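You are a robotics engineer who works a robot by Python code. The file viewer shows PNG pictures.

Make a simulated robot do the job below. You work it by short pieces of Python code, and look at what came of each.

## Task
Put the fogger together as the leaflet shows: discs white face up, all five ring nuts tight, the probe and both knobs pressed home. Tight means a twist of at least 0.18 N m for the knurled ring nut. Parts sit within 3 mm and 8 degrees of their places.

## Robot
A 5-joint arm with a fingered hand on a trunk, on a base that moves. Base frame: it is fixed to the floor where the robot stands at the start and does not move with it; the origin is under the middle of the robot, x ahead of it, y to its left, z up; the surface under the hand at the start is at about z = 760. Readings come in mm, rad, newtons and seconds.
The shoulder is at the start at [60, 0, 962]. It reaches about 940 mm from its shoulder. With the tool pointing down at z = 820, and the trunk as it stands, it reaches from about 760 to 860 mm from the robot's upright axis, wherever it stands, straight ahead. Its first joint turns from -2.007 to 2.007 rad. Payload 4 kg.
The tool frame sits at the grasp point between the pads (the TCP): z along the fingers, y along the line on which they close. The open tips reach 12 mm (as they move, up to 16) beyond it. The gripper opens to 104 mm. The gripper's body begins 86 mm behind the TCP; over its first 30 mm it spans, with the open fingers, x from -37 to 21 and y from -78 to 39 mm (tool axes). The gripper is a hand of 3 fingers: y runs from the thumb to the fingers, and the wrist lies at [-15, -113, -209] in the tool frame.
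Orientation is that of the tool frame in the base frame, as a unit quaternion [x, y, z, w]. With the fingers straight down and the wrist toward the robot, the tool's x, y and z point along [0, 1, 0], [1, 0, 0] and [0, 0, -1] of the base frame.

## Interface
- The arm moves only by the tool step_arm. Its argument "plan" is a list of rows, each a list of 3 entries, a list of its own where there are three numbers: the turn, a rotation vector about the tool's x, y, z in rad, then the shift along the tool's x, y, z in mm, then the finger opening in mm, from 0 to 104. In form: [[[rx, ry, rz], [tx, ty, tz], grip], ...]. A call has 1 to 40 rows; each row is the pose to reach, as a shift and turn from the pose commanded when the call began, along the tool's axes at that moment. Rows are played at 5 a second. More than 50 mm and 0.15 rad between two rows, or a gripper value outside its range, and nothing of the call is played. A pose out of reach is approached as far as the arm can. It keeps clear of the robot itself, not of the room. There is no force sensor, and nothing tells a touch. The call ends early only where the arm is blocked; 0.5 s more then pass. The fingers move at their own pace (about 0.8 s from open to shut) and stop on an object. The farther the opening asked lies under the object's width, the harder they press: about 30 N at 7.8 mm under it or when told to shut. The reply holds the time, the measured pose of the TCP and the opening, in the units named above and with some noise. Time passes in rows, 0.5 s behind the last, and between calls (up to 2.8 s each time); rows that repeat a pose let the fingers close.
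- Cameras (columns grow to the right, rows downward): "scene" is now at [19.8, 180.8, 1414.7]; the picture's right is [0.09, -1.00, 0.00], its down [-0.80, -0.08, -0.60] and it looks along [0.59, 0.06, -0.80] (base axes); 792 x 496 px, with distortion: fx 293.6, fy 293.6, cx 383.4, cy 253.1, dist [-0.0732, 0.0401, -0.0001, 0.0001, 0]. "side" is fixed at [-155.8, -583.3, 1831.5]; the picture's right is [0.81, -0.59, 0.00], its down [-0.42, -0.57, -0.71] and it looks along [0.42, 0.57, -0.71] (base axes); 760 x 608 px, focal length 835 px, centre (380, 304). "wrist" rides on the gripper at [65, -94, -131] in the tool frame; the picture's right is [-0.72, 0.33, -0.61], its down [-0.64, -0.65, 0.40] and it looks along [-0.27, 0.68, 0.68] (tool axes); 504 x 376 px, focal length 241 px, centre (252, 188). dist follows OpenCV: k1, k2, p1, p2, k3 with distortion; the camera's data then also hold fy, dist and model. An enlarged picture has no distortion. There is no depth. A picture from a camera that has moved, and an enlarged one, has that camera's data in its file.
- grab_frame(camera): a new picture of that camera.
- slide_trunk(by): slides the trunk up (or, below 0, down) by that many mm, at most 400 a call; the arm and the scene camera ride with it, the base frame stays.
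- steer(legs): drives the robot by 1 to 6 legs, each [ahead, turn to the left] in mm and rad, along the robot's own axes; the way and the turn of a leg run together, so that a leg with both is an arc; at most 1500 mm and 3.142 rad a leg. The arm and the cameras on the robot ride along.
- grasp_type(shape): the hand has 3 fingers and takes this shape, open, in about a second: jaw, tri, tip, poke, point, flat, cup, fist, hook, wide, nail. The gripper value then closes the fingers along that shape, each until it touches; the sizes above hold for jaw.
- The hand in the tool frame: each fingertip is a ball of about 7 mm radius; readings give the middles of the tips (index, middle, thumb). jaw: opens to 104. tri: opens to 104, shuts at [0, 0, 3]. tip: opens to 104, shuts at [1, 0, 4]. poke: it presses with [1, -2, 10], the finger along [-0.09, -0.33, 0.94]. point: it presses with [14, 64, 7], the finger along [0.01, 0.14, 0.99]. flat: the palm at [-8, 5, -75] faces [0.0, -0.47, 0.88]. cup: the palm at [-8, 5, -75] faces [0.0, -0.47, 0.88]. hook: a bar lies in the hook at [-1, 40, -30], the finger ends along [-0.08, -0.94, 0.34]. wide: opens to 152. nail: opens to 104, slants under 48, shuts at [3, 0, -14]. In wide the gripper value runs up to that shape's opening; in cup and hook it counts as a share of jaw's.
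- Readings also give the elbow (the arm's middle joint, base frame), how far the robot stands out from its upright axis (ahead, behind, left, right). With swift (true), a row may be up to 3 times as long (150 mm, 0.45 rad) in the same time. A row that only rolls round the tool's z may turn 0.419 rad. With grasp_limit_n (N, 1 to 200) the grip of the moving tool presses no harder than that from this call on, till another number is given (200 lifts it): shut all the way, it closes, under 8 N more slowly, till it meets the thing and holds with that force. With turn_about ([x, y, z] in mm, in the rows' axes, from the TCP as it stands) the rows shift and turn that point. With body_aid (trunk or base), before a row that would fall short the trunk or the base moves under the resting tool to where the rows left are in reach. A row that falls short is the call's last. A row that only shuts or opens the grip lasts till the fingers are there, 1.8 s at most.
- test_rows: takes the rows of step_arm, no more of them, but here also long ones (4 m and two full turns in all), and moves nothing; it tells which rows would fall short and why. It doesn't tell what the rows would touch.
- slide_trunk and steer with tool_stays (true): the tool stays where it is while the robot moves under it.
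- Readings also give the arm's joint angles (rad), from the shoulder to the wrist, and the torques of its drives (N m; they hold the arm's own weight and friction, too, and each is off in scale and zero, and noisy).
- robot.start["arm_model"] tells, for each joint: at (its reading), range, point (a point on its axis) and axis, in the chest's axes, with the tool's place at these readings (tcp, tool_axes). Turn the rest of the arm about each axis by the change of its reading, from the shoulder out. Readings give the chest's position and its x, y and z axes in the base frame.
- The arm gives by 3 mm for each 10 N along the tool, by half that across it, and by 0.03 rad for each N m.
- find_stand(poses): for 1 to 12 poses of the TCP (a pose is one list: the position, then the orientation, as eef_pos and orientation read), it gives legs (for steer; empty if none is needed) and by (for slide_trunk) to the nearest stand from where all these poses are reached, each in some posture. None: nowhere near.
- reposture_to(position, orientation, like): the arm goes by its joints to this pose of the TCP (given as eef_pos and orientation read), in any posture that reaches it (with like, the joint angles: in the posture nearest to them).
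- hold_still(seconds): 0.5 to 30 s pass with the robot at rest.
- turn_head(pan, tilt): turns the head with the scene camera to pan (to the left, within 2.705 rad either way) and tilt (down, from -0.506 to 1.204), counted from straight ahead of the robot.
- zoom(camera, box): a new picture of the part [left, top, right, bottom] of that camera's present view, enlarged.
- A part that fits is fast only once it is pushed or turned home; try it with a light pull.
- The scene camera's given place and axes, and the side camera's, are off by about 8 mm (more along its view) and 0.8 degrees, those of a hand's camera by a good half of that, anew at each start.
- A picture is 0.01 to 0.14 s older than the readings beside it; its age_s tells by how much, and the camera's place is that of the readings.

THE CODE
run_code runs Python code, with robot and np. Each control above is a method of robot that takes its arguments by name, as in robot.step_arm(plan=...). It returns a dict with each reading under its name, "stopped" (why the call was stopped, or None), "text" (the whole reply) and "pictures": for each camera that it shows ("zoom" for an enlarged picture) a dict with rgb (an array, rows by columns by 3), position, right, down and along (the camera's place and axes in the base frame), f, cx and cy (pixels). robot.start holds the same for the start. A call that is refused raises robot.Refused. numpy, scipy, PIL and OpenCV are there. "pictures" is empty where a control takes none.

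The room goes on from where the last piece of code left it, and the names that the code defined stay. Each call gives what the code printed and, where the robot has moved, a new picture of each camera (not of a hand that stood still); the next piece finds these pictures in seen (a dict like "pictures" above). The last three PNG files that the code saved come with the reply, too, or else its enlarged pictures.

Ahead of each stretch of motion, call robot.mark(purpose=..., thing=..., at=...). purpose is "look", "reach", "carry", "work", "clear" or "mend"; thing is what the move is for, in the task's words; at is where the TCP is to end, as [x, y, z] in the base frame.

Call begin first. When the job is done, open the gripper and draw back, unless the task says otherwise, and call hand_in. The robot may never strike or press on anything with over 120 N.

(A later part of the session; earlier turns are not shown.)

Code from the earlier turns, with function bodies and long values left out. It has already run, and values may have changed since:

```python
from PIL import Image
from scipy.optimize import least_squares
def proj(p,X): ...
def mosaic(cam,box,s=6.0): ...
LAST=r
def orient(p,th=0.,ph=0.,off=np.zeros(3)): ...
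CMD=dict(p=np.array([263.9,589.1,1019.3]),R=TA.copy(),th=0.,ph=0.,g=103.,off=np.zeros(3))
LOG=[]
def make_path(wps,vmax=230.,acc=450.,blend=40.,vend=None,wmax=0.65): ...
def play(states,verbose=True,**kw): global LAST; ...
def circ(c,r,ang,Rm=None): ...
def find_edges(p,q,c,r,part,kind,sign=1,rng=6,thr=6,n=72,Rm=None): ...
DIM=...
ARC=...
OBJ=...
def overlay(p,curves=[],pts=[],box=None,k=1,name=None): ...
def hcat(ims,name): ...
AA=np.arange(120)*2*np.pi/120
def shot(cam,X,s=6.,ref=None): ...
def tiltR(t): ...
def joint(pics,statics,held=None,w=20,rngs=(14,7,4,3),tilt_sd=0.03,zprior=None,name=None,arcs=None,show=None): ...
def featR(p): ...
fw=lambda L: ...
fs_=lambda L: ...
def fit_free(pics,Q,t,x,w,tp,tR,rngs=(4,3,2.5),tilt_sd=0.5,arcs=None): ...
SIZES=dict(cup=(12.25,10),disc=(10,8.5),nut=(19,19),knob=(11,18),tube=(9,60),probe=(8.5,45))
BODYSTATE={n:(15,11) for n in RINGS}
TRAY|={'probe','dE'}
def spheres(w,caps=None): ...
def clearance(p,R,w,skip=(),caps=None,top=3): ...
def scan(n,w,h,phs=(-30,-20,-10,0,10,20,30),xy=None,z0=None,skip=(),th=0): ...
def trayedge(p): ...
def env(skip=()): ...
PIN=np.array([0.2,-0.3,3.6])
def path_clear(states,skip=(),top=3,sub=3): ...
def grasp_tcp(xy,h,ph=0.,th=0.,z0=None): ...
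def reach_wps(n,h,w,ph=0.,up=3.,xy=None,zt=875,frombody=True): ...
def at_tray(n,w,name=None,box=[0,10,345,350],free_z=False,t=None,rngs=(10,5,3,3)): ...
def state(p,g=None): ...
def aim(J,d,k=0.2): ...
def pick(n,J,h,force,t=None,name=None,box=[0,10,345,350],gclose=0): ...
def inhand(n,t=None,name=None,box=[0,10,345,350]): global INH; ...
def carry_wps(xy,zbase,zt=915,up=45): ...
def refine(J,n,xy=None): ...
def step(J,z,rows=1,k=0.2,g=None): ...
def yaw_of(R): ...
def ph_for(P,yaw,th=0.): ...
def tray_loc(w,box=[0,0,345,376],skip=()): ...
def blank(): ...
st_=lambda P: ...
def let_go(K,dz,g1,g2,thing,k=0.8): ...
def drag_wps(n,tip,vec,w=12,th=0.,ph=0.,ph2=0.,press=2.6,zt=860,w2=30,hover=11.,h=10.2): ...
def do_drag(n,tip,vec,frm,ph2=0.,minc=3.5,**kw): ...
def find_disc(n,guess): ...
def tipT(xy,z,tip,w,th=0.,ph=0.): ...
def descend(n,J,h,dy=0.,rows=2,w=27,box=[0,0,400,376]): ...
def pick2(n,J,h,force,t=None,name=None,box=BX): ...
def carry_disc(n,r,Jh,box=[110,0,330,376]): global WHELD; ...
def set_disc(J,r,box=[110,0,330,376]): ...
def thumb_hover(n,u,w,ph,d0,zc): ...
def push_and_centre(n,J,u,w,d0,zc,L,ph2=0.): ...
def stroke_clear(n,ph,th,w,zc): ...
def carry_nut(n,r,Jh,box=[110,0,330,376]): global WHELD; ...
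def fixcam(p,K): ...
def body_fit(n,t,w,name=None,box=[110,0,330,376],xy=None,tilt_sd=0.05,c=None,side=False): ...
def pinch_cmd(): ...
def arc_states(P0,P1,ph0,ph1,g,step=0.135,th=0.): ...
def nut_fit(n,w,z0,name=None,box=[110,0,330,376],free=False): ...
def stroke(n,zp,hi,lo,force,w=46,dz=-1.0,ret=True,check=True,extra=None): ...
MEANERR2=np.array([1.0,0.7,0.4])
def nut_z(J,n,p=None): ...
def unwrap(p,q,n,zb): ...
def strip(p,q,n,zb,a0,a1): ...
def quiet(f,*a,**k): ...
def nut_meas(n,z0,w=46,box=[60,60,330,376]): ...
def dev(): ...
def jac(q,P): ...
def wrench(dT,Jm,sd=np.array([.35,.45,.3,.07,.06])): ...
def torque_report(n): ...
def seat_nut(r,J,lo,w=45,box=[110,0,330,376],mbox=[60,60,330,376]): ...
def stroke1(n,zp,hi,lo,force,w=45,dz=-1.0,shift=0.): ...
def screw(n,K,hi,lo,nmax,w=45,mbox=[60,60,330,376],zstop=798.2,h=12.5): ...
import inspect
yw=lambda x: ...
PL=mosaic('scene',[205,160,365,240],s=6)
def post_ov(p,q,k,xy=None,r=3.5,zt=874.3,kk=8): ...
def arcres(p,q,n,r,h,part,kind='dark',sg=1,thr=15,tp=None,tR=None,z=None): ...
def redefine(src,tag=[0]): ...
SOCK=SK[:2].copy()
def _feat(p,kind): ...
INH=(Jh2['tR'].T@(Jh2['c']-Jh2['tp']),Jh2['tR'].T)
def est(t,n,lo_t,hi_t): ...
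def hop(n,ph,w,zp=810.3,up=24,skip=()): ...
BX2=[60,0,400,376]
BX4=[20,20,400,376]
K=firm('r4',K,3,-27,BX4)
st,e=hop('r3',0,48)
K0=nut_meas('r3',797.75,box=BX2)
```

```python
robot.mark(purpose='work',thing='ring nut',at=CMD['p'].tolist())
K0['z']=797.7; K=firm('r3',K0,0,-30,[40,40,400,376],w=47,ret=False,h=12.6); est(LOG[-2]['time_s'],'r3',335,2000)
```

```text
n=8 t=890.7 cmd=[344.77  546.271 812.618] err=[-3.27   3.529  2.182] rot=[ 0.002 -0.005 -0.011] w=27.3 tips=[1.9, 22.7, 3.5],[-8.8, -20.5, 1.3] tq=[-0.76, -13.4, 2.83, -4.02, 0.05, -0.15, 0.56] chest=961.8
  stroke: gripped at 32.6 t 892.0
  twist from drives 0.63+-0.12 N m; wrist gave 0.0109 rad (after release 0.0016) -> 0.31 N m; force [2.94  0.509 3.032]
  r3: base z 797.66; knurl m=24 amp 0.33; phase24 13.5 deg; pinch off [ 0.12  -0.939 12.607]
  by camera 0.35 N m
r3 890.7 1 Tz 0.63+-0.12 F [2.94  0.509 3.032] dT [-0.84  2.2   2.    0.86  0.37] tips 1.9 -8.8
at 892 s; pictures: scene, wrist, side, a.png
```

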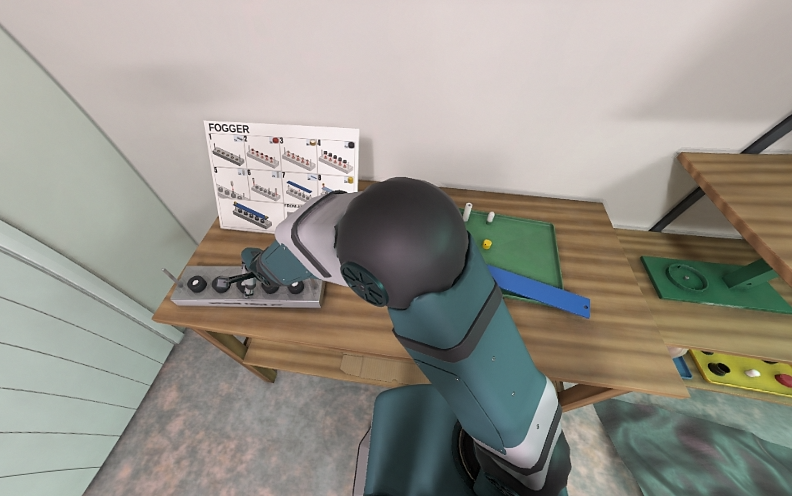

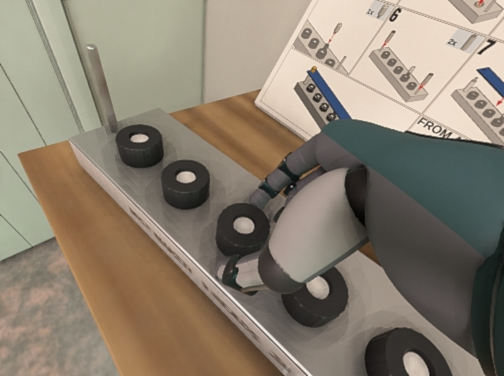

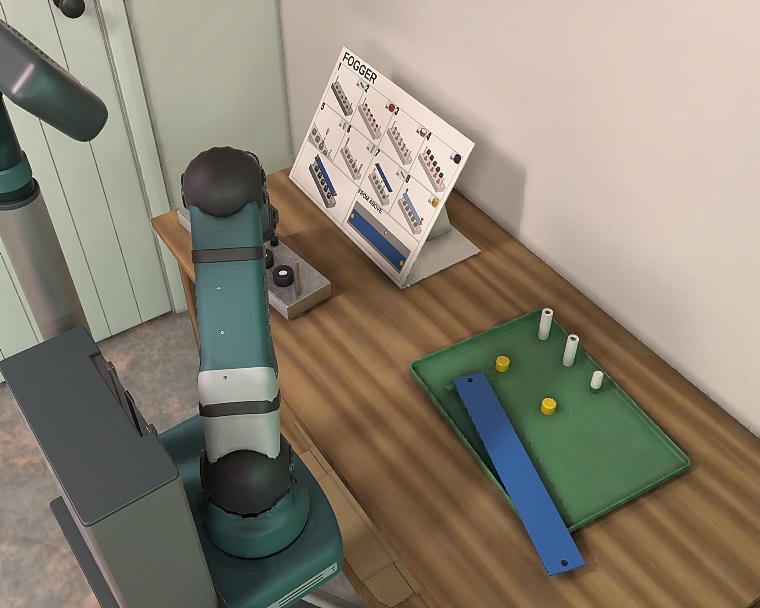

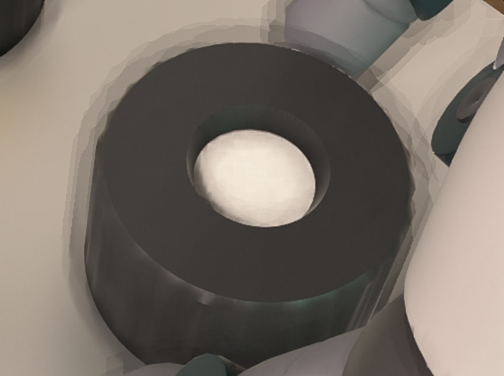

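```python
print([(a,stroke_clear('r5',np.radians(a),0,47,810.3)[0]) for a in(-22,-20,-10,0,5,8,10)])
st,e=hop('r5',6,47); pc=path_clear(st,top=4); print(len(st),pc)
assert [c for c in pc if c[1]=='R'][0][0]>4 if any(c[1]=='R' for c in pc) else True
robot.mark(purpose='reach',thing='ring nut',at=e.tolist())
play(st); STAT=['n1','n2','n3','n4','sock']
K0=nut_meas('r5',797.75,box=[60,0,400,376]); blank()
```

```text
[(-22, (8.6, 'R', 10)), (-20, (8.5, 'R', 10)), (-10, (9.0, 'R', 10)), (0, (10.5, 'R', 10)), (5, (8.1, 'r4', 1)), (8, (5.8, 'r4', 1)), (10, (4.6, 'r4', 1))]
12 [(3.8, 'r3', 0), (4.0, 'r5', 0), (7.2, 'r4', 1), (10.9, 'R', 7)]
n=12 t=894.9 cmd=[354.66  424.777 813.501] err=[-0.66  -0.977 -0.001] rot=[-0.001  0.002  0.002] w=47.5 tips=[0.0, 30.7, 3.4],[0.1, -32.6, 3.0] tq=[1.05, -13.76, 2.59, -5.95, 0.04, -1.0, 0.23] chest=961.7
  r5: base z 797.96; knurl m=34 amp 0.12; phase24 6.9 deg; pinch off [-0.325 -0.817 12.005]
at 895 s; pictures: scene, wrist, side, a.png
```

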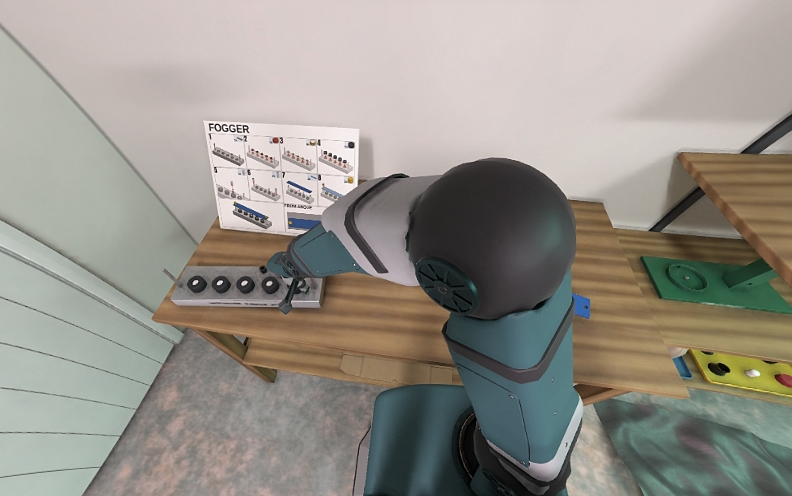

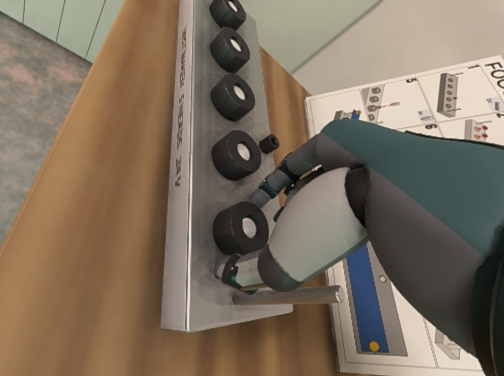

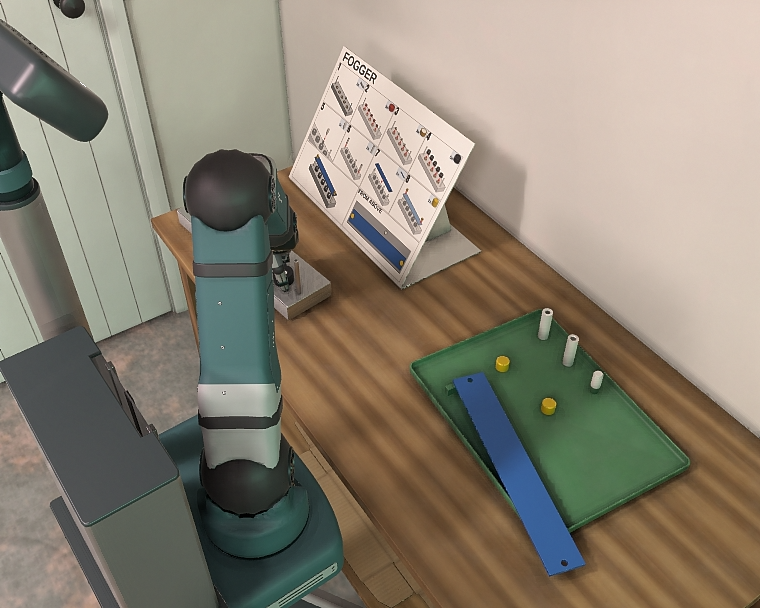

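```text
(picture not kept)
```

```python
robot.mark(purpose='work',thing='ring nut',at=CMD['p'].tolist())
K0['z']=797.7; K=firm('r5',K0,6,-21,[20,20,400,376],w=46,ret=False,h=12.6); est(LOG[-2]['time_s'],'r5',455,2000)
```

```text
n=8 t=898.5 cmd=[355.596 423.235 812.889] err=[-2.596  2.365  0.211] rot=[ 0.004 -0.001 -0.005] w=26.8 tips=[2.5, 22.1, 4.1],[-7.5, -20.7, 1.5] tq=[-0.35, -11.42, 2.77, -3.71, 0.06, -0.28, 0.52] chest=961.7
  stroke: gripped at 27.4 t 899.8
  twist from drives 0.60+-0.10 N m; wrist gave 0.0057 rad (after release -0.0032) -> 0.30 N m; force [3.226 0.238 2.197]
  r5: base z 797.61; knurl m=24 amp 0.27; phase24 4.3 deg; pinch off [-0.533 -1.019 12.276]
  by camera 0.26 N m
r5 898.5 3 Tz 0.58+-0.10 F [3.598 0.34  1.734] dT [-0.857  1.237  1.93   0.7    0.407] tips 2.5 -7.5
at 900 s; pictures: scene, wrist, side, a.png
```

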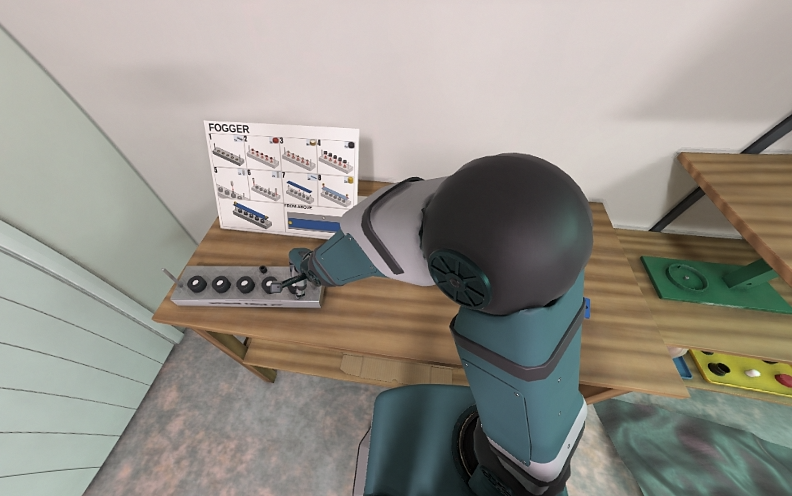

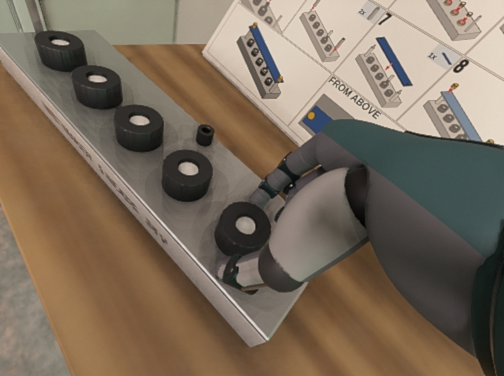

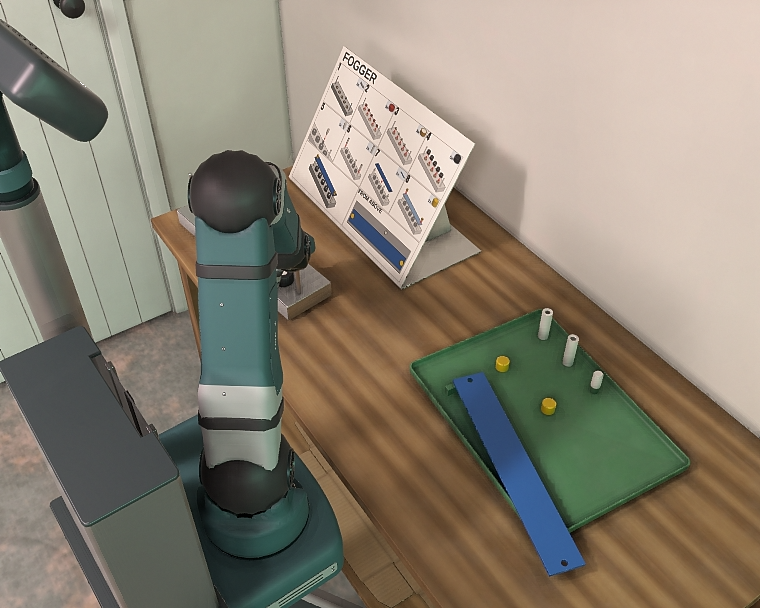

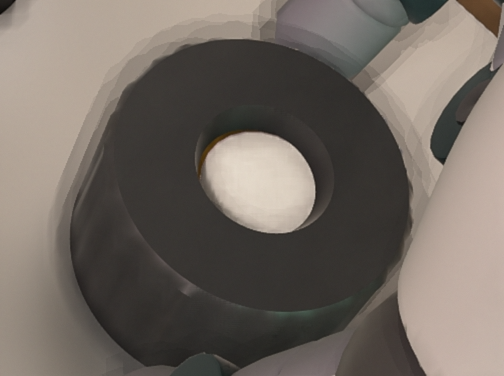

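```python
W5=mosaic('wrist',[330,0,504,120],s=6)
im=Image.fromarray(PL['rgb']); sx=im.width/1440
hcat([im.crop([int(v*sx) for v in (300,85,400,165)]).resize((700,560),Image.LANCZOS),im.crop([int(v*sx) for v in (200,185,320,345)]).resize((420,560),Image.LANCZOS)],'a.png')
SIZES['probe']=(8,43)
scan('probe',28,31+3.6,phs=(-10,0,5,10,15,20))
scan('sock',28,17+3.6,phs=(-10,0,5,10,15,20),z0=811.25)
```

```text
probe w28: -10:15.7 rimB#0 | 0:15.4 rimB#0 | 5:15.4 rimB#0 | 10:15.6 rimB#0 | 15:16.0 rimB#0 | 20:16.4 rimB#0 | 
sock w28: -10:10.8 r4#6 | 0:12.1 r4#6 | 5:13.3 r4#6 | 10:14.1 sock#0 | 15:14.1 sock#0 | 20:14.1 sock#0 | 
at 900 s; pictures: a.png
```

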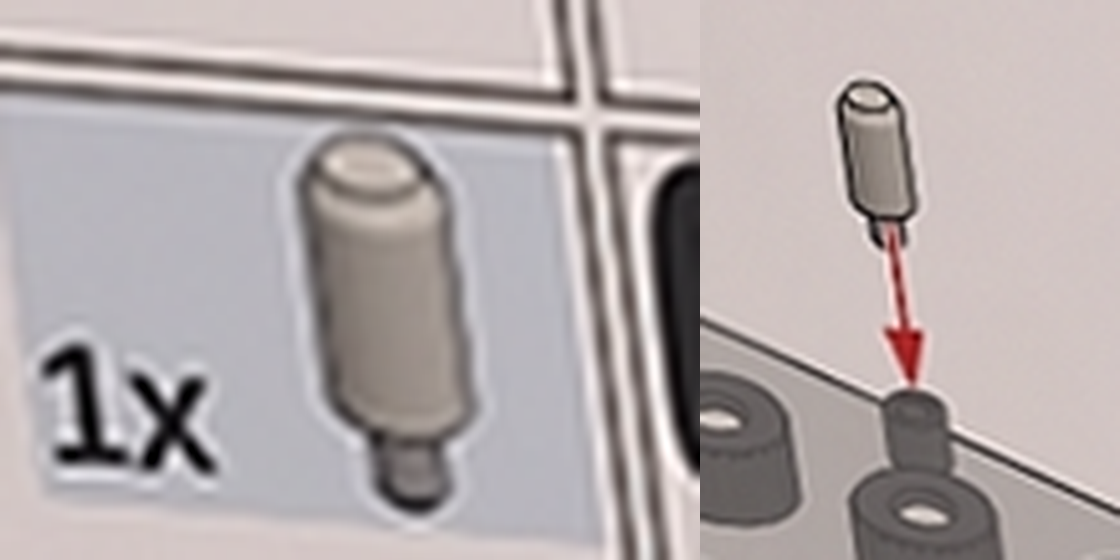

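```python
src=inspect.getsource(find_edges).replace("    if part=='near':","    if part=='side': al=np.arccos(-r/np.hypot(d[0],d[1])); ang=np.array([a0+al,a0+al+.02,a0+al-.02,a0-al,a0-al+.02,a0-al-.02])\n    if part=='near':")
redefine(src)
for h in range(-14,62): DIM[f'h{h}']=float(h)
DIM.update(prR=8.04,prRt=7.4,prH=27.1,pinR=3.9)
ARC['probe']=[('prR','zero','near','white',1,10),('prRt','prH','farc','white',1,10)]+[('prR',f'h{h}','side','white',1,10) for h in range(2,25,2)]
OBJ['probe']['z']=778.3
ph=np.radians(6); st=make_path(reach_wps('probe',14+17+3.6,28,ph,up=4,zt=890)); pc=path_clear(st,skip=('probe','r5')); print(len(st),pc)
assert pc[0][0]>4
robot.mark(purpose='reach',thing='probe',at=[644.7,-73.3,799])
play(st)
def at_obj(n,w,t,z0,name='a.png',box=[0,10,400,376],free=False,oth=None,c=None,tilt_sd=None,rngs=(10,5,3,3)):
    c=np.r_[OBJ[n]['xy'],z0] if c is None else c; pics=[mosaic('wrist',box,s=3.5),shot('side',c+[0,0,15]),shot('scene',c+[0,0,15])]
    oth=[k for k in TRAY if k!=n] if oth is None else oth
    return joint(pics,dict(wrist=oth,scene=oth,side=oth),held=(t,c),w=w,rngs=rngs,zprior=None if free else (z0,0.2),tilt_sd=tilt_sd or (0.03 if free else 0.005),name=name)
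J=at_obj('probe',28,'probe',778.3)
```

```text
21 [(8.6, 'R', 11), (18.6, 'rimB', 0), (32.2, 'r4', 0)]
n=21 t=904.3 cmd=[644.452 -73.675 802.493] err=[-0.352 -0.425 -0.493] rot=[-0.002 -0.001 -0.001] w=26.8 tips=[0.1, 21.0, 4.1],[-0.6, -22.0, 2.7] tq=[0.79, -16.12, 2.76, -6.17, 0.04, -0.97, 0.23] chest=961.7
  fit {'wr:tA': (55, 0.29), 'wr:tB': (72, 0.18), 'wr:kB': (55, 0.54), 'wr:H': (101, 0.11), 'si:tA': (34, 0.12), 'si:tB': (35, 0.13), 'si:kB': (72, 0.23), 'si:H': (89, 0.09), 'sc:tA': (68, 0.12), 'sc:kA': (72, 0.15), 'sc:tB': (46, 0.13), 'sc:kB': (72, 0.16), 'sc:H': (61, 0.05)}
  true TCP [645.019 -72.876 802.228] - cmd [ 0.567  0.799 -0.265] rot [-0.001  0.001  0.   ]
  held [644.724 -73.084 778.329] +- [0.098 0.068 0.105] tilt [ 0.001 -0.001] +- [0.003 0.004] in tool [ 2.268 -0.323 23.792]
at 904 s; pictures: scene, wrist, side, a.png
```

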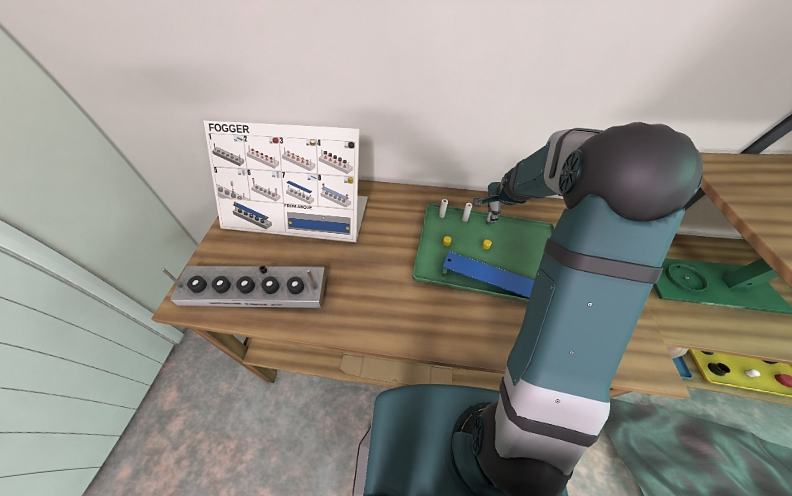

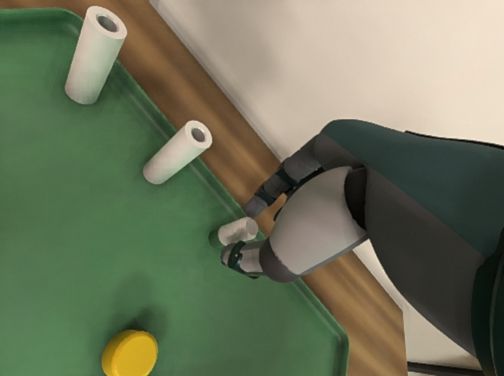

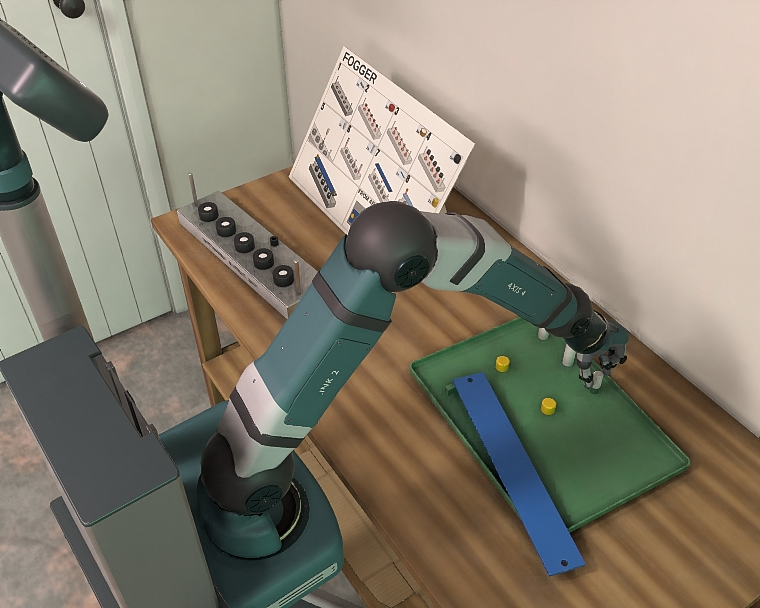

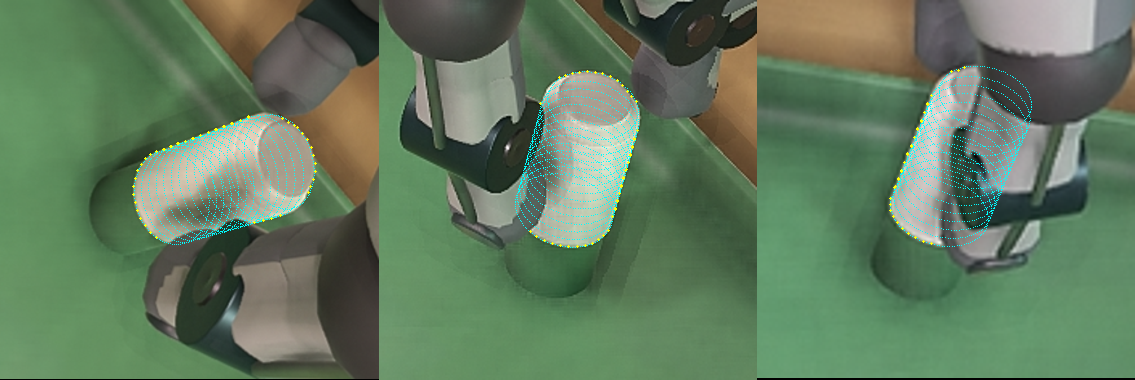

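```python
def grip_at(J,hp,force):
    tgt=J['c']+[0,0,hp]-J['tR']@PIN; p=aim(J,tgt-J['tp']); play(np.array([state(p),state(p,0)]),grasp_limit_n=force)
def set_inh(Jh):
    global INH
    INH=(Jh['tR'].T@(Jh['c']-Jh['tp']),Jh['tR'].T@tiltR(Jh['tilt']))
    y=Jh['tR'][:,1]; xh=np.cross([0,0,1],y); d=Jh['c']-(Jh['tp']+Jh['tR']@PIN); print(f"  grip: lateral {d@xh:.2f} along {d@y:.2f} height {-d[2]:.2f} tilt {np.degrees(Jh['tilt'])}")
OBJ['probe']['xy']=J['c'][:2].copy()
grip_at(J,17,18); Jh=at_obj('probe',16,'probe',778.3,free=True); set_inh(Jh)
```

```text
n=2 t=905.6 cmd=[644.466 -73.67  799.043] err=[ 0.834 -0.43  -0.943] rot=[-0.002 -0.001 -0.001] w=13.3 tips=[1.3, 13.4, 4.3],[-0.3, -11.6, 3.6] tq=[0.34, -16.18, 2.56, -6.69, -0.03, -0.89, 0.22] chest=961.7
  fit {'wr:tA': (50, 0.29), 'wr:tB': (72, 0.18), 'wr:kB': (53, 0.58), 'wr:H': (83, 0.13), 'si:tA': (31, 0.1), 'si:tB': (35, 0.1), 'si:kB': (72, 0.23), 'si:H': (82, 0.12), 'sc:tA': (67, 0.11), 'sc:kA': (72, 0.17), 'sc:tB': (47, 0.16), 'sc:kB': (72, 0.17), 'sc:H': (55, 0.07)}
  true TCP [645.35  -73.258 799.019] - cmd [ 0.884  0.411 -0.023] rot [-0.001  0.001  0.001]
  held [645.364 -72.942 779.07 ] +- [0.136 0.08  0.126] tilt [-0.002  0.017] +- [0.005 0.008] in tool [ 2.384 -0.014 19.809]
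  grip: lateral 0.49 along 0.29 height 16.35 tilt [-0.09   0.995]
at 906 s; pictures: scene, wrist, side, a.png
```

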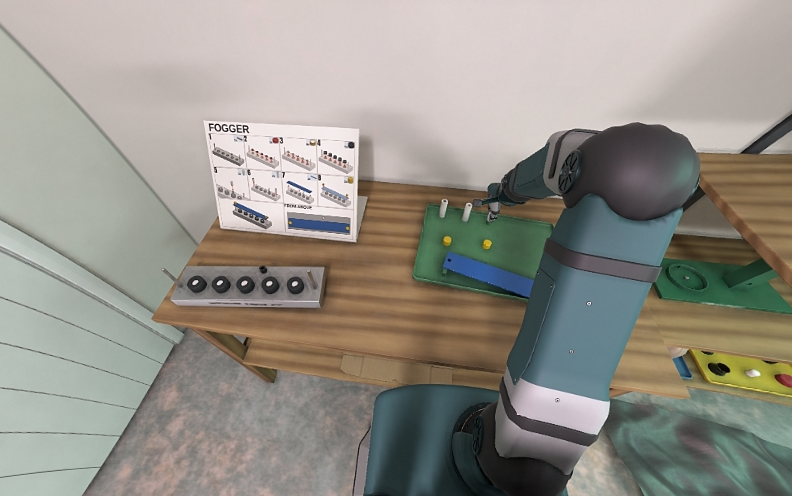

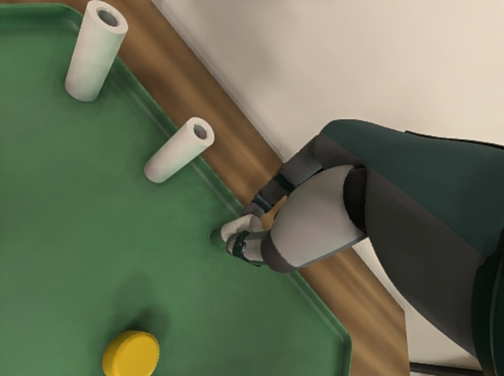

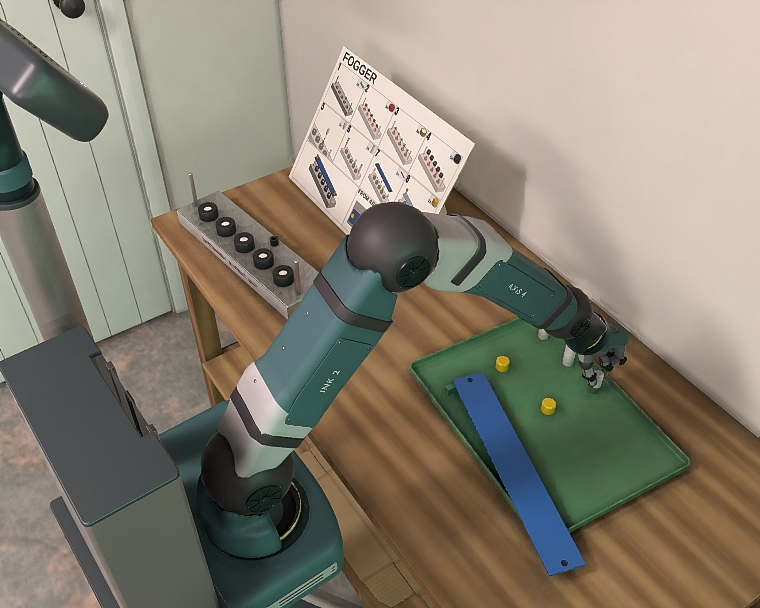

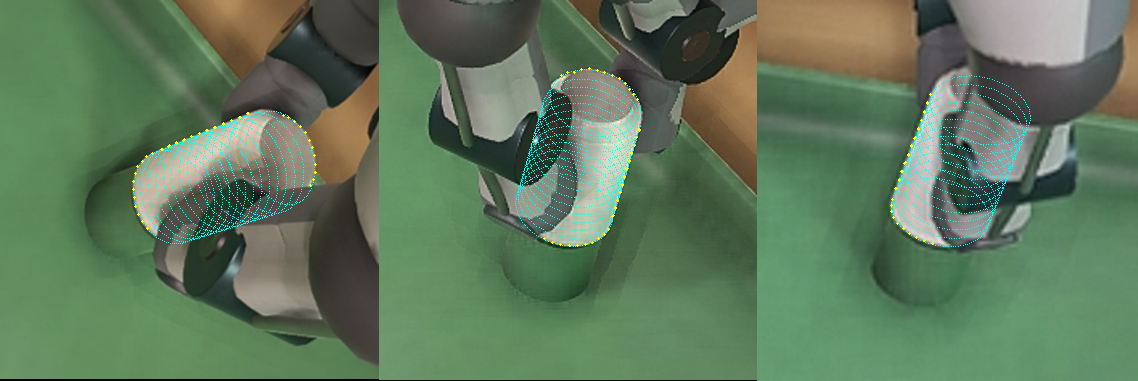

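```python
TRAY.discard('probe')
wps,e=carry_wps(SOCK,829.0,zt=925,up=25); p0=CMD['p']
wps=[dict(p=p0+[0,0,18],v=45,b=3)]+wps
WHELD=14; st=make_path(wps); pc=path_clear(st); WHELD=0; print(len(st),pc); assert pc[0][0]>3
robot.mark(purpose='carry',thing='probe',at=[float(e[0]),float(e[1]),831.5])
play(st); STAT=['n1','n2','n3','n4','n5']; BX5=[60,0,400,376]
J=body_fit('sock','probe',14,'a.png',box=BX5,side=True)
```

```text
25 [(21.2, 'rimB', 0), (26.5, 'sock', 0), (28.3, 'r4', 6)]
n=25 t=911.0 cmd=[394.128 521.324 848.449] err=[-0.828  0.676 -1.249] rot=[-0.003  0.003  0.   ] w=12.1 tips=[1.3, 13.4, 4.3],[-0.3, -11.6, 3.6] tq=[0.72, -17.28, 3.37, -7.0, 0.06, -0.99, 0.15] chest=961.7
  fit {'wr:n1': (60, 0.08), 'wr:n2': (59, 0.1), 'wr:n3': (60, 0.17), 'wr:n4': (60, 0.32), 'wr:n5': (16, 0.38)}
  true TCP [395.36  522.072 848.655] - cmd [1.232 0.748 0.206] rot [-0.001 -0.     0.001]
  fit {'wr:n1': (60, 0.1), 'wr:n2': (59, 0.11), 'wr:n3': (60, 0.15), 'wr:n4': (60, 0.33), 'wr:n5': (16, 0.3), 'wr:H': (85, 0.11), 'sc:n1': (42, 0.1), 'sc:n2': (60, 0.16), 'sc:n3': (35, 0.15), 'sc:n4': (60, 0.13), 'sc:n5': (60, 0.13), 'sc:H': (49, 0.08), 'si:H': (11, 0.25)}
  true TCP [395.337 522.074 848.702] - cmd [1.209 0.75  0.252] rot [-0.001 -0.001  0.001]
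  held [394.841 522.566 829.215] +- [0.295 0.233 0.469] tilt [-0.03   0.019] +- [0.011 0.015] in tool [ 2.702  0.205 19.311]
  base at [395.023 522.657 828.987] => shift [-0.672 -0.615] slip [ 0.219  0.378 -0.258] tilt [-1.747  1.084]
at 911 s; pictures: scene, wrist, side, a.png
```

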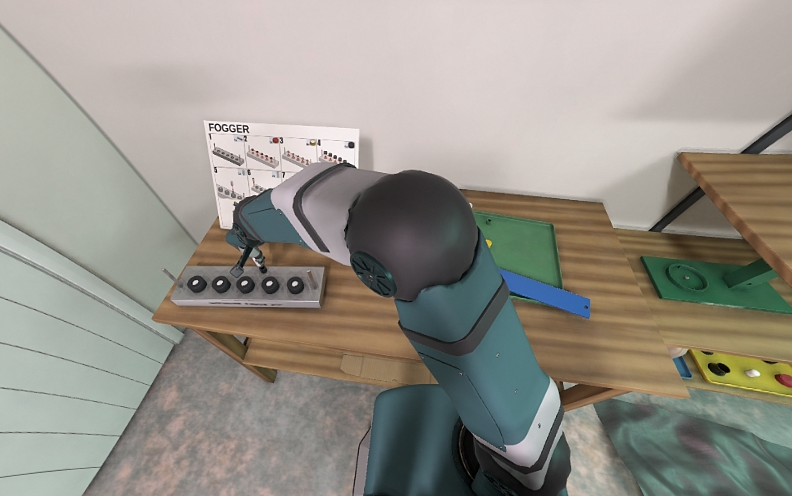

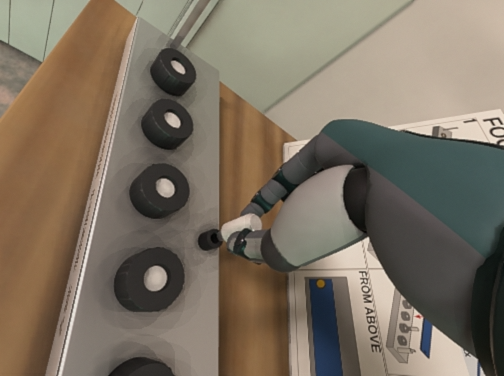

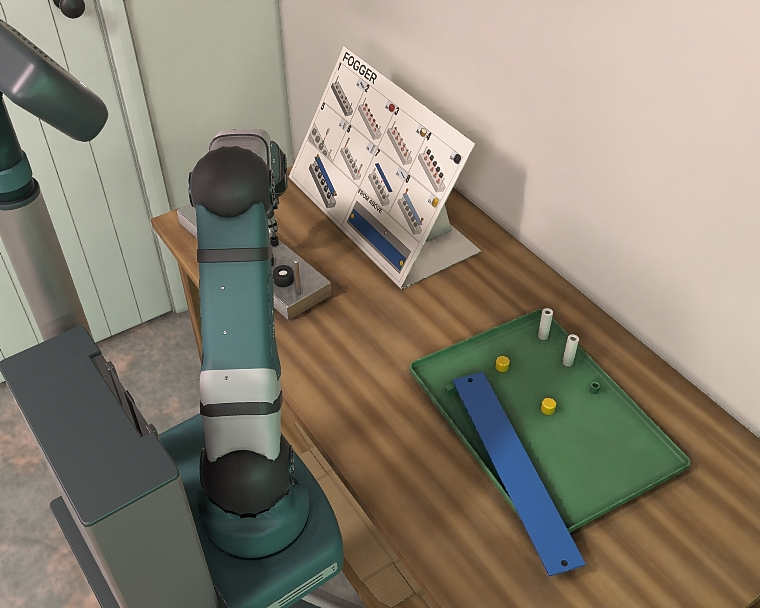

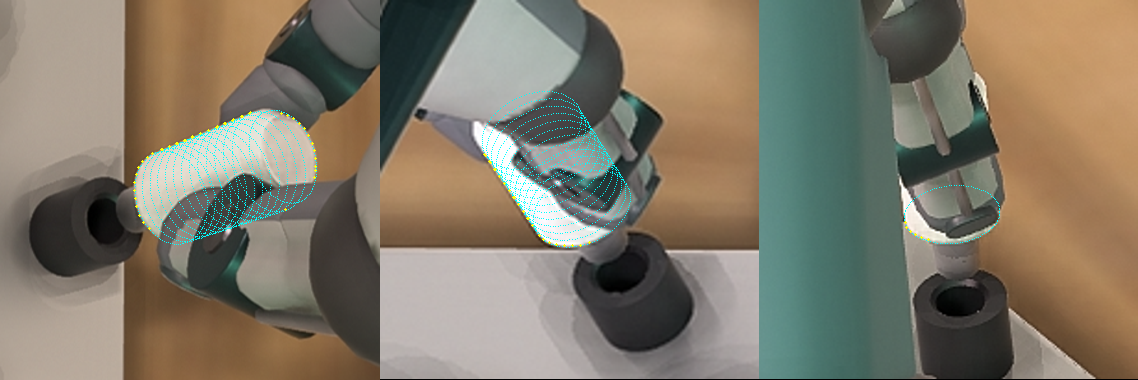

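```python
print(LAST['time_s'],CMD['p'],LAST['width'])
ARC['sockn']=[('sockR','zero','near','dark',1,15)]+[('sockR',f'h{h}','side','dark',1,15) for h in (2,5,8,11)]
OBJ['skn']=dict(t='sockn',xy=SOCK.copy(),z=797.3)
def probe_fit(c0,name='a.png',pinL=12.,arcs=None):
    pw=mosaic('wrist',[100,20,300,330],s=5); K=quiet(joint,[pw],dict(wrist=['n1','n2','n3','n4','skn']),w=14,rngs=(12,6,3)); pw=fixcam(pw,K)
    pics=[pw,shot('scene',c0),shot('side',c0)]
    J=joint(pics,dict(wrist=['n1','n2','n3','n4','skn'],scene=['n3','n4','n5','skn'],side=['n5','skn']),held=('probe',c0),w=14,rngs=(7,4,3),tilt_sd=0.05,arcs=arcs)
    up=tiltR(J['tilt'])[:,2]; J['tip']=J['c']-pinL*up; J['up']=up; ims=[]; Rm=tiltR(J['tilt'])
    for p,q in zip(J['pics'],J['Q']):
        ctr=np.r_[SOCK,0.5*(811+J['c'][2])]; m=proj(q,ctr); hh=17*p['f']/((ctr-q['position'])@q['along'])
        cv=[(proj(q,circ(J['c'],8.04,AA,Rm)),'cyan'),(proj(q,circ(J['tip'],DIM['pinR'],AA,Rm)),'red'),(proj(q,circ(np.r_[SOCK,811.2],7.92,AA)),'lime'),(proj(q,circ(np.r_[SOCK,811.2],4.9,AA)),'lime')]
        pp=dict(p); pp['rgb']=np.clip(255*(p['rgb']/255.)**0.7,0,255).astype(np.uint8)
        ims.append(overlay(pp,cv,box=(m[0]-hh,m[1]-hh,m[0]+hh,m[1]+hh),k=250/hh))
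    hcat(ims,name); print('  pin tip',J['tip'],'off socket',J['tip'][:2]-SOCK,'tilt',np.degrees(J['tilt'])); return J
J=probe_fit(J['cc'])
```

```text
911.0 [394.128 521.324 848.449] 12.1
  fit {'wr:n1': (60, 0.08), 'wr:n2': (56, 0.14), 'wr:n3': (60, 0.18), 'wr:n4': (59, 0.34), 'wr:skn': (59, 0.11), 'wr:H': (82, 0.09), 'sc:n3': (35, 0.12), 'sc:n4': (60, 0.12), 'sc:n5': (60, 0.16), 'sc:skn': (59, 0.11), 'sc:H': (49, 0.16), 'si:n5': (29, 0.1), 'si:skn': (56, 0.36), 'si:H': (11, 0.44)}
  true TCP [395.365 522.144 848.582] - cmd [1.237 0.82  0.133] rot [-0.002 -0.001  0.001]
  held [394.809 522.588 829.076] +- [0.293 0.199 0.482] tilt [-0.035  0.026] +- [0.011 0.014] in tool [ 2.748  0.116 19.324]
  pin tip [394.495 522.164 817.088] off socket [0.144 0.123] tilt [-2.024  1.501]
at 911 s; pictures: a.png
```

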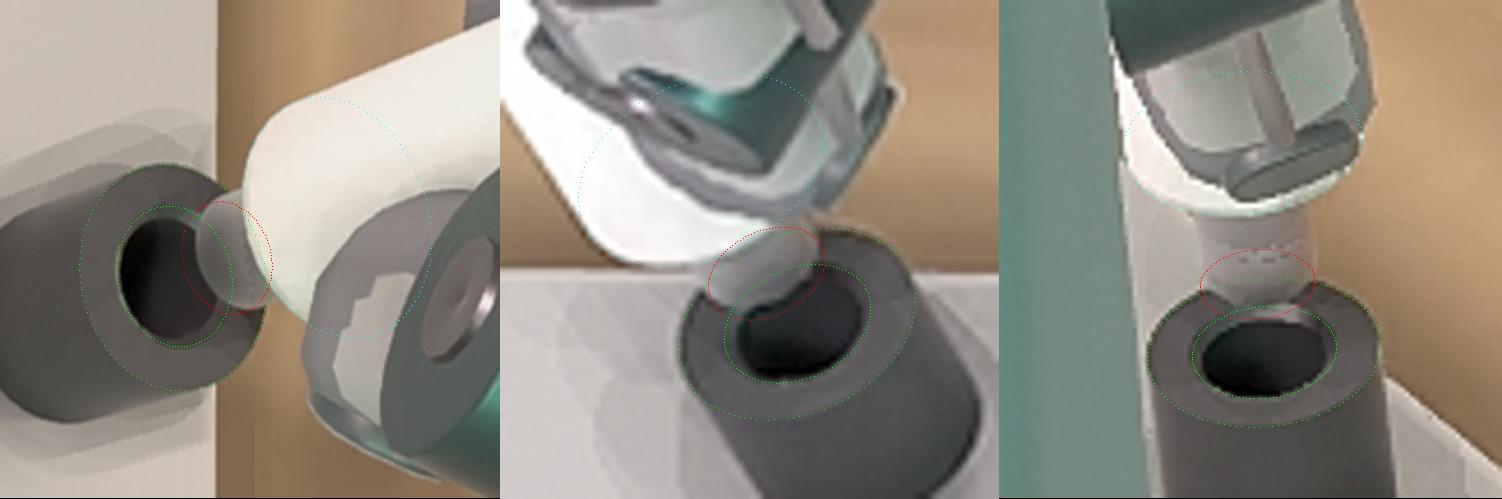

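```python
def level(J,up,frac=1.0):
    """th, ph that bring the held axis 'up' toward the vertical, the yaw left to the arm"""
    u=CMD['R'].T@up; p=CMD['p']
    s=least_squares(lambda x: (orient(p,x[0],x[1])@u)[:2],[CMD['th'],CMD['ph']]).x
    return np.array([CMD['th'],CMD['ph']])*(1-frac)+s*frac
def place_state(J,pt,target,ang=None,k=0.15,g=None):
    th,ph=(CMD['th'],CMD['ph']) if ang is None else ang
    off=CMD['R'].T@(pt-J['tp']); e=J['tp']-CMD['p']; e=e+k*(MEANERR2-e); T=np.asarray(target)-e
    return np.r_[T-orient(T,th,ph,off)@off,th,ph,CMD['g'] if g is None else g]
def carried(J,pt):
    """where a held point should be now, after the last move"""
    return CMD['p']+(J['tp']-J['cp'])+CMD['R']@(J['cR'].T@(pt-J['tp']))
def keep(J): J['cp']=CMD['p'].copy(); J['cR']=CMD['R'].copy(); return J
keep(J); ang=level(J,J['up'],0.75); print(np.degrees(ang))
play(np.array([place_state(J,J['tip'],np.r_[SOCK,812.3],ang)]))
J=keep(probe_fit(carried(J,J['c'])))
```

```text
[-1.856  6.361]
n=1 t=911.6 cmd=[393.402 520.385 843.621] err=[-0.702 -0.085 -0.721] rot=[0.002 0.003 0.003] w=12.1 tips=[1.3, 13.4, 4.3],[-0.3, -11.6, 3.6] tq=[1.18, -17.24, 2.92, -7.12, 0.02, -0.98, 0.19] chest=961.7
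  fit {'wr:n1': (60, 0.07), 'wr:n2': (56, 0.15), 'wr:n3': (60, 0.19), 'wr:n4': (60, 0.32), 'wr:skn': (58, 0.12), 'wr:H': (85, 0.18), 'sc:n3': (35, 0.16), 'sc:n4': (60, 0.13), 'sc:n5': (60, 0.14), 'sc:skn': (59, 0.12), 'sc:H': (41, 0.13), 'si:n5': (34, 0.14), 'si:skn': (59, 0.21), 'si:H': (11, 0.42)}
  true TCP [394.28  520.961 843.879] - cmd [0.878 0.576 0.258] rot [-0.     0.     0.001]
  held [394.186 521.94  824.096] +- [0.275 0.195 0.427] tilt [-0.016  0.016] +- [0.01  0.013] in tool [ 2.691  0.194 19.623]
  pin tip [394.    521.742 812.099] off socket [-0.35  -0.299] tilt [-0.943  0.888]
at 912 s; pictures: scene, wrist, side, a.png
```

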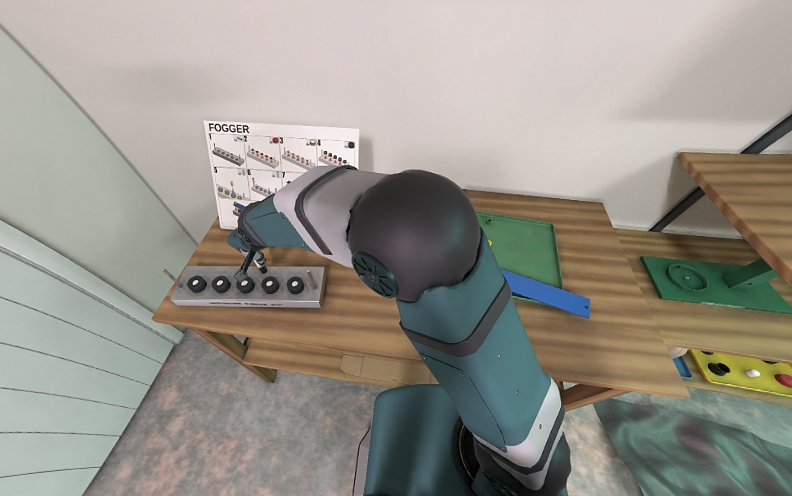

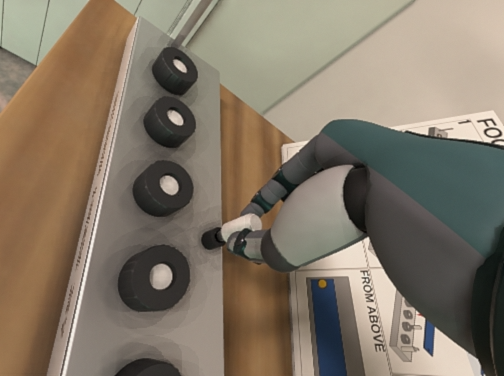

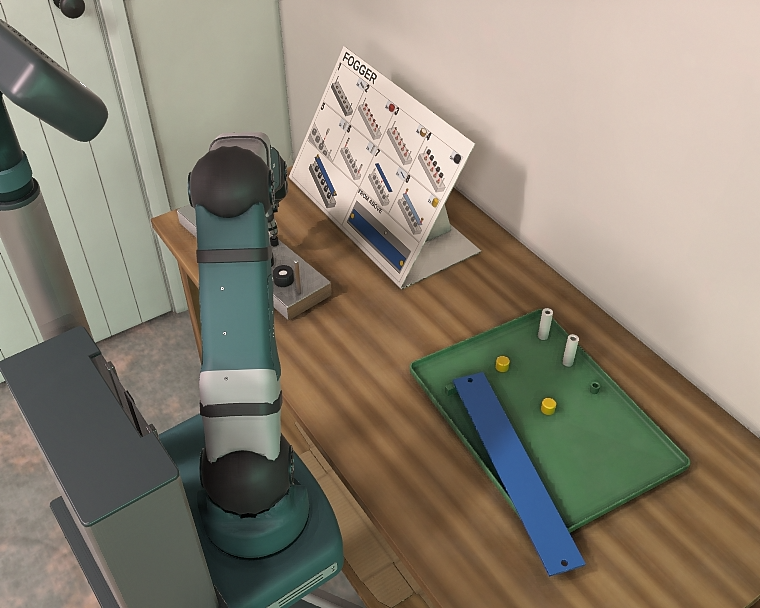

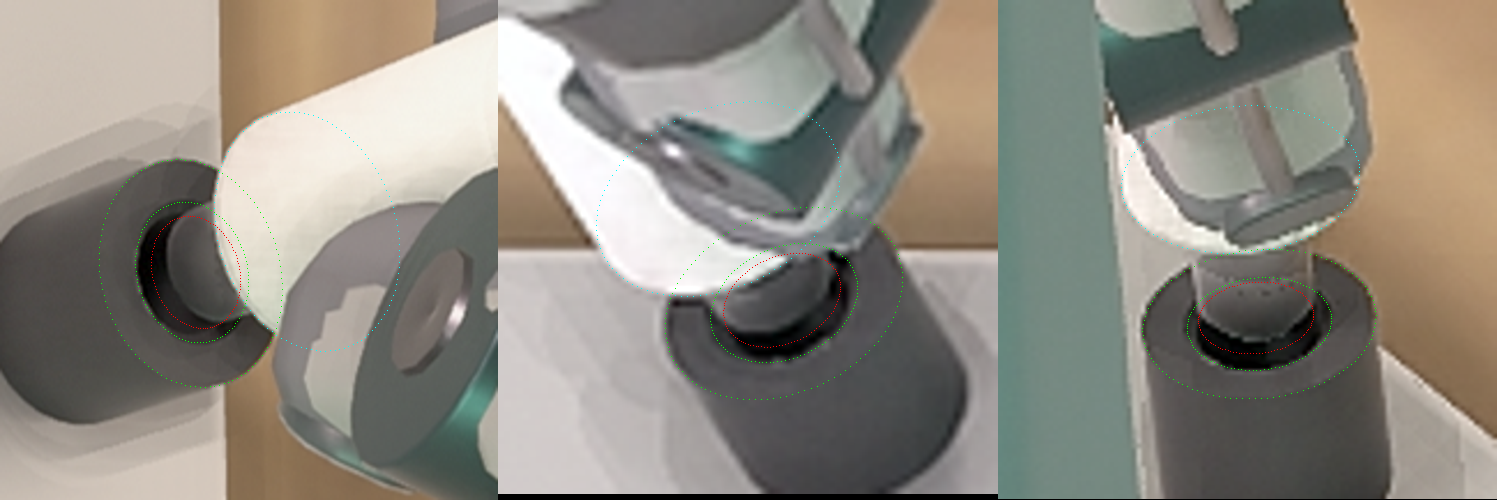

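```python
robot.mark(purpose='work',thing='probe',at=[float(CMD['p'][0]),float(CMD['p'][1]),829])
play(np.array([place_state(J,J['tip'],np.r_[SOCK,z]) for z in (809.2,805.5)]))
J=keep(probe_fit(carried(J,J['c'])))
```

```text
n=2 t=912.4 cmd=[393.734 520.665 837.001] err=[-0.034 -0.265  2.299] rot=[0.002 0.001 0.003] w=12.1 tips=[0.6, 11.8, 4.5],[-0.3, -11.6, 3.6] tq=[0.85, -14.6, 3.25, -5.96, 0.05, -0.57, 0.15] chest=961.8
  fit {'wr:n1': (60, 0.11), 'wr:n2': (55, 0.14), 'wr:n3': (60, 0.19), 'wr:n4': (60, 0.29), 'wr:skn': (58, 0.13), 'wr:H': (84, 0.17), 'sc:n3': (35, 0.18), 'sc:n4': (60, 0.16), 'sc:n5': (60, 0.17), 'sc:skn': (53, 0.12), 'sc:H': (41, 0.14), 'si:n5': (46, 0.15), 'si:skn': (59, 0.32), 'si:H': (9, 0.32)}
  true TCP [394.428 521.022 839.121] - cmd [0.695 0.357 2.12 ] rot [-0.001  0.     0.001]
  held [394.022 521.785 819.844] +- [0.261 0.183 0.379] tilt [-0.018  0.024] +- [0.01  0.012] in tool [ 2.826 -0.129 19.087]
  pin tip [393.74  521.563 807.85 ] off socket [-0.611 -0.478] tilt [-1.058  1.347]
at 912 s; pictures: scene, wrist, side, a.png
```

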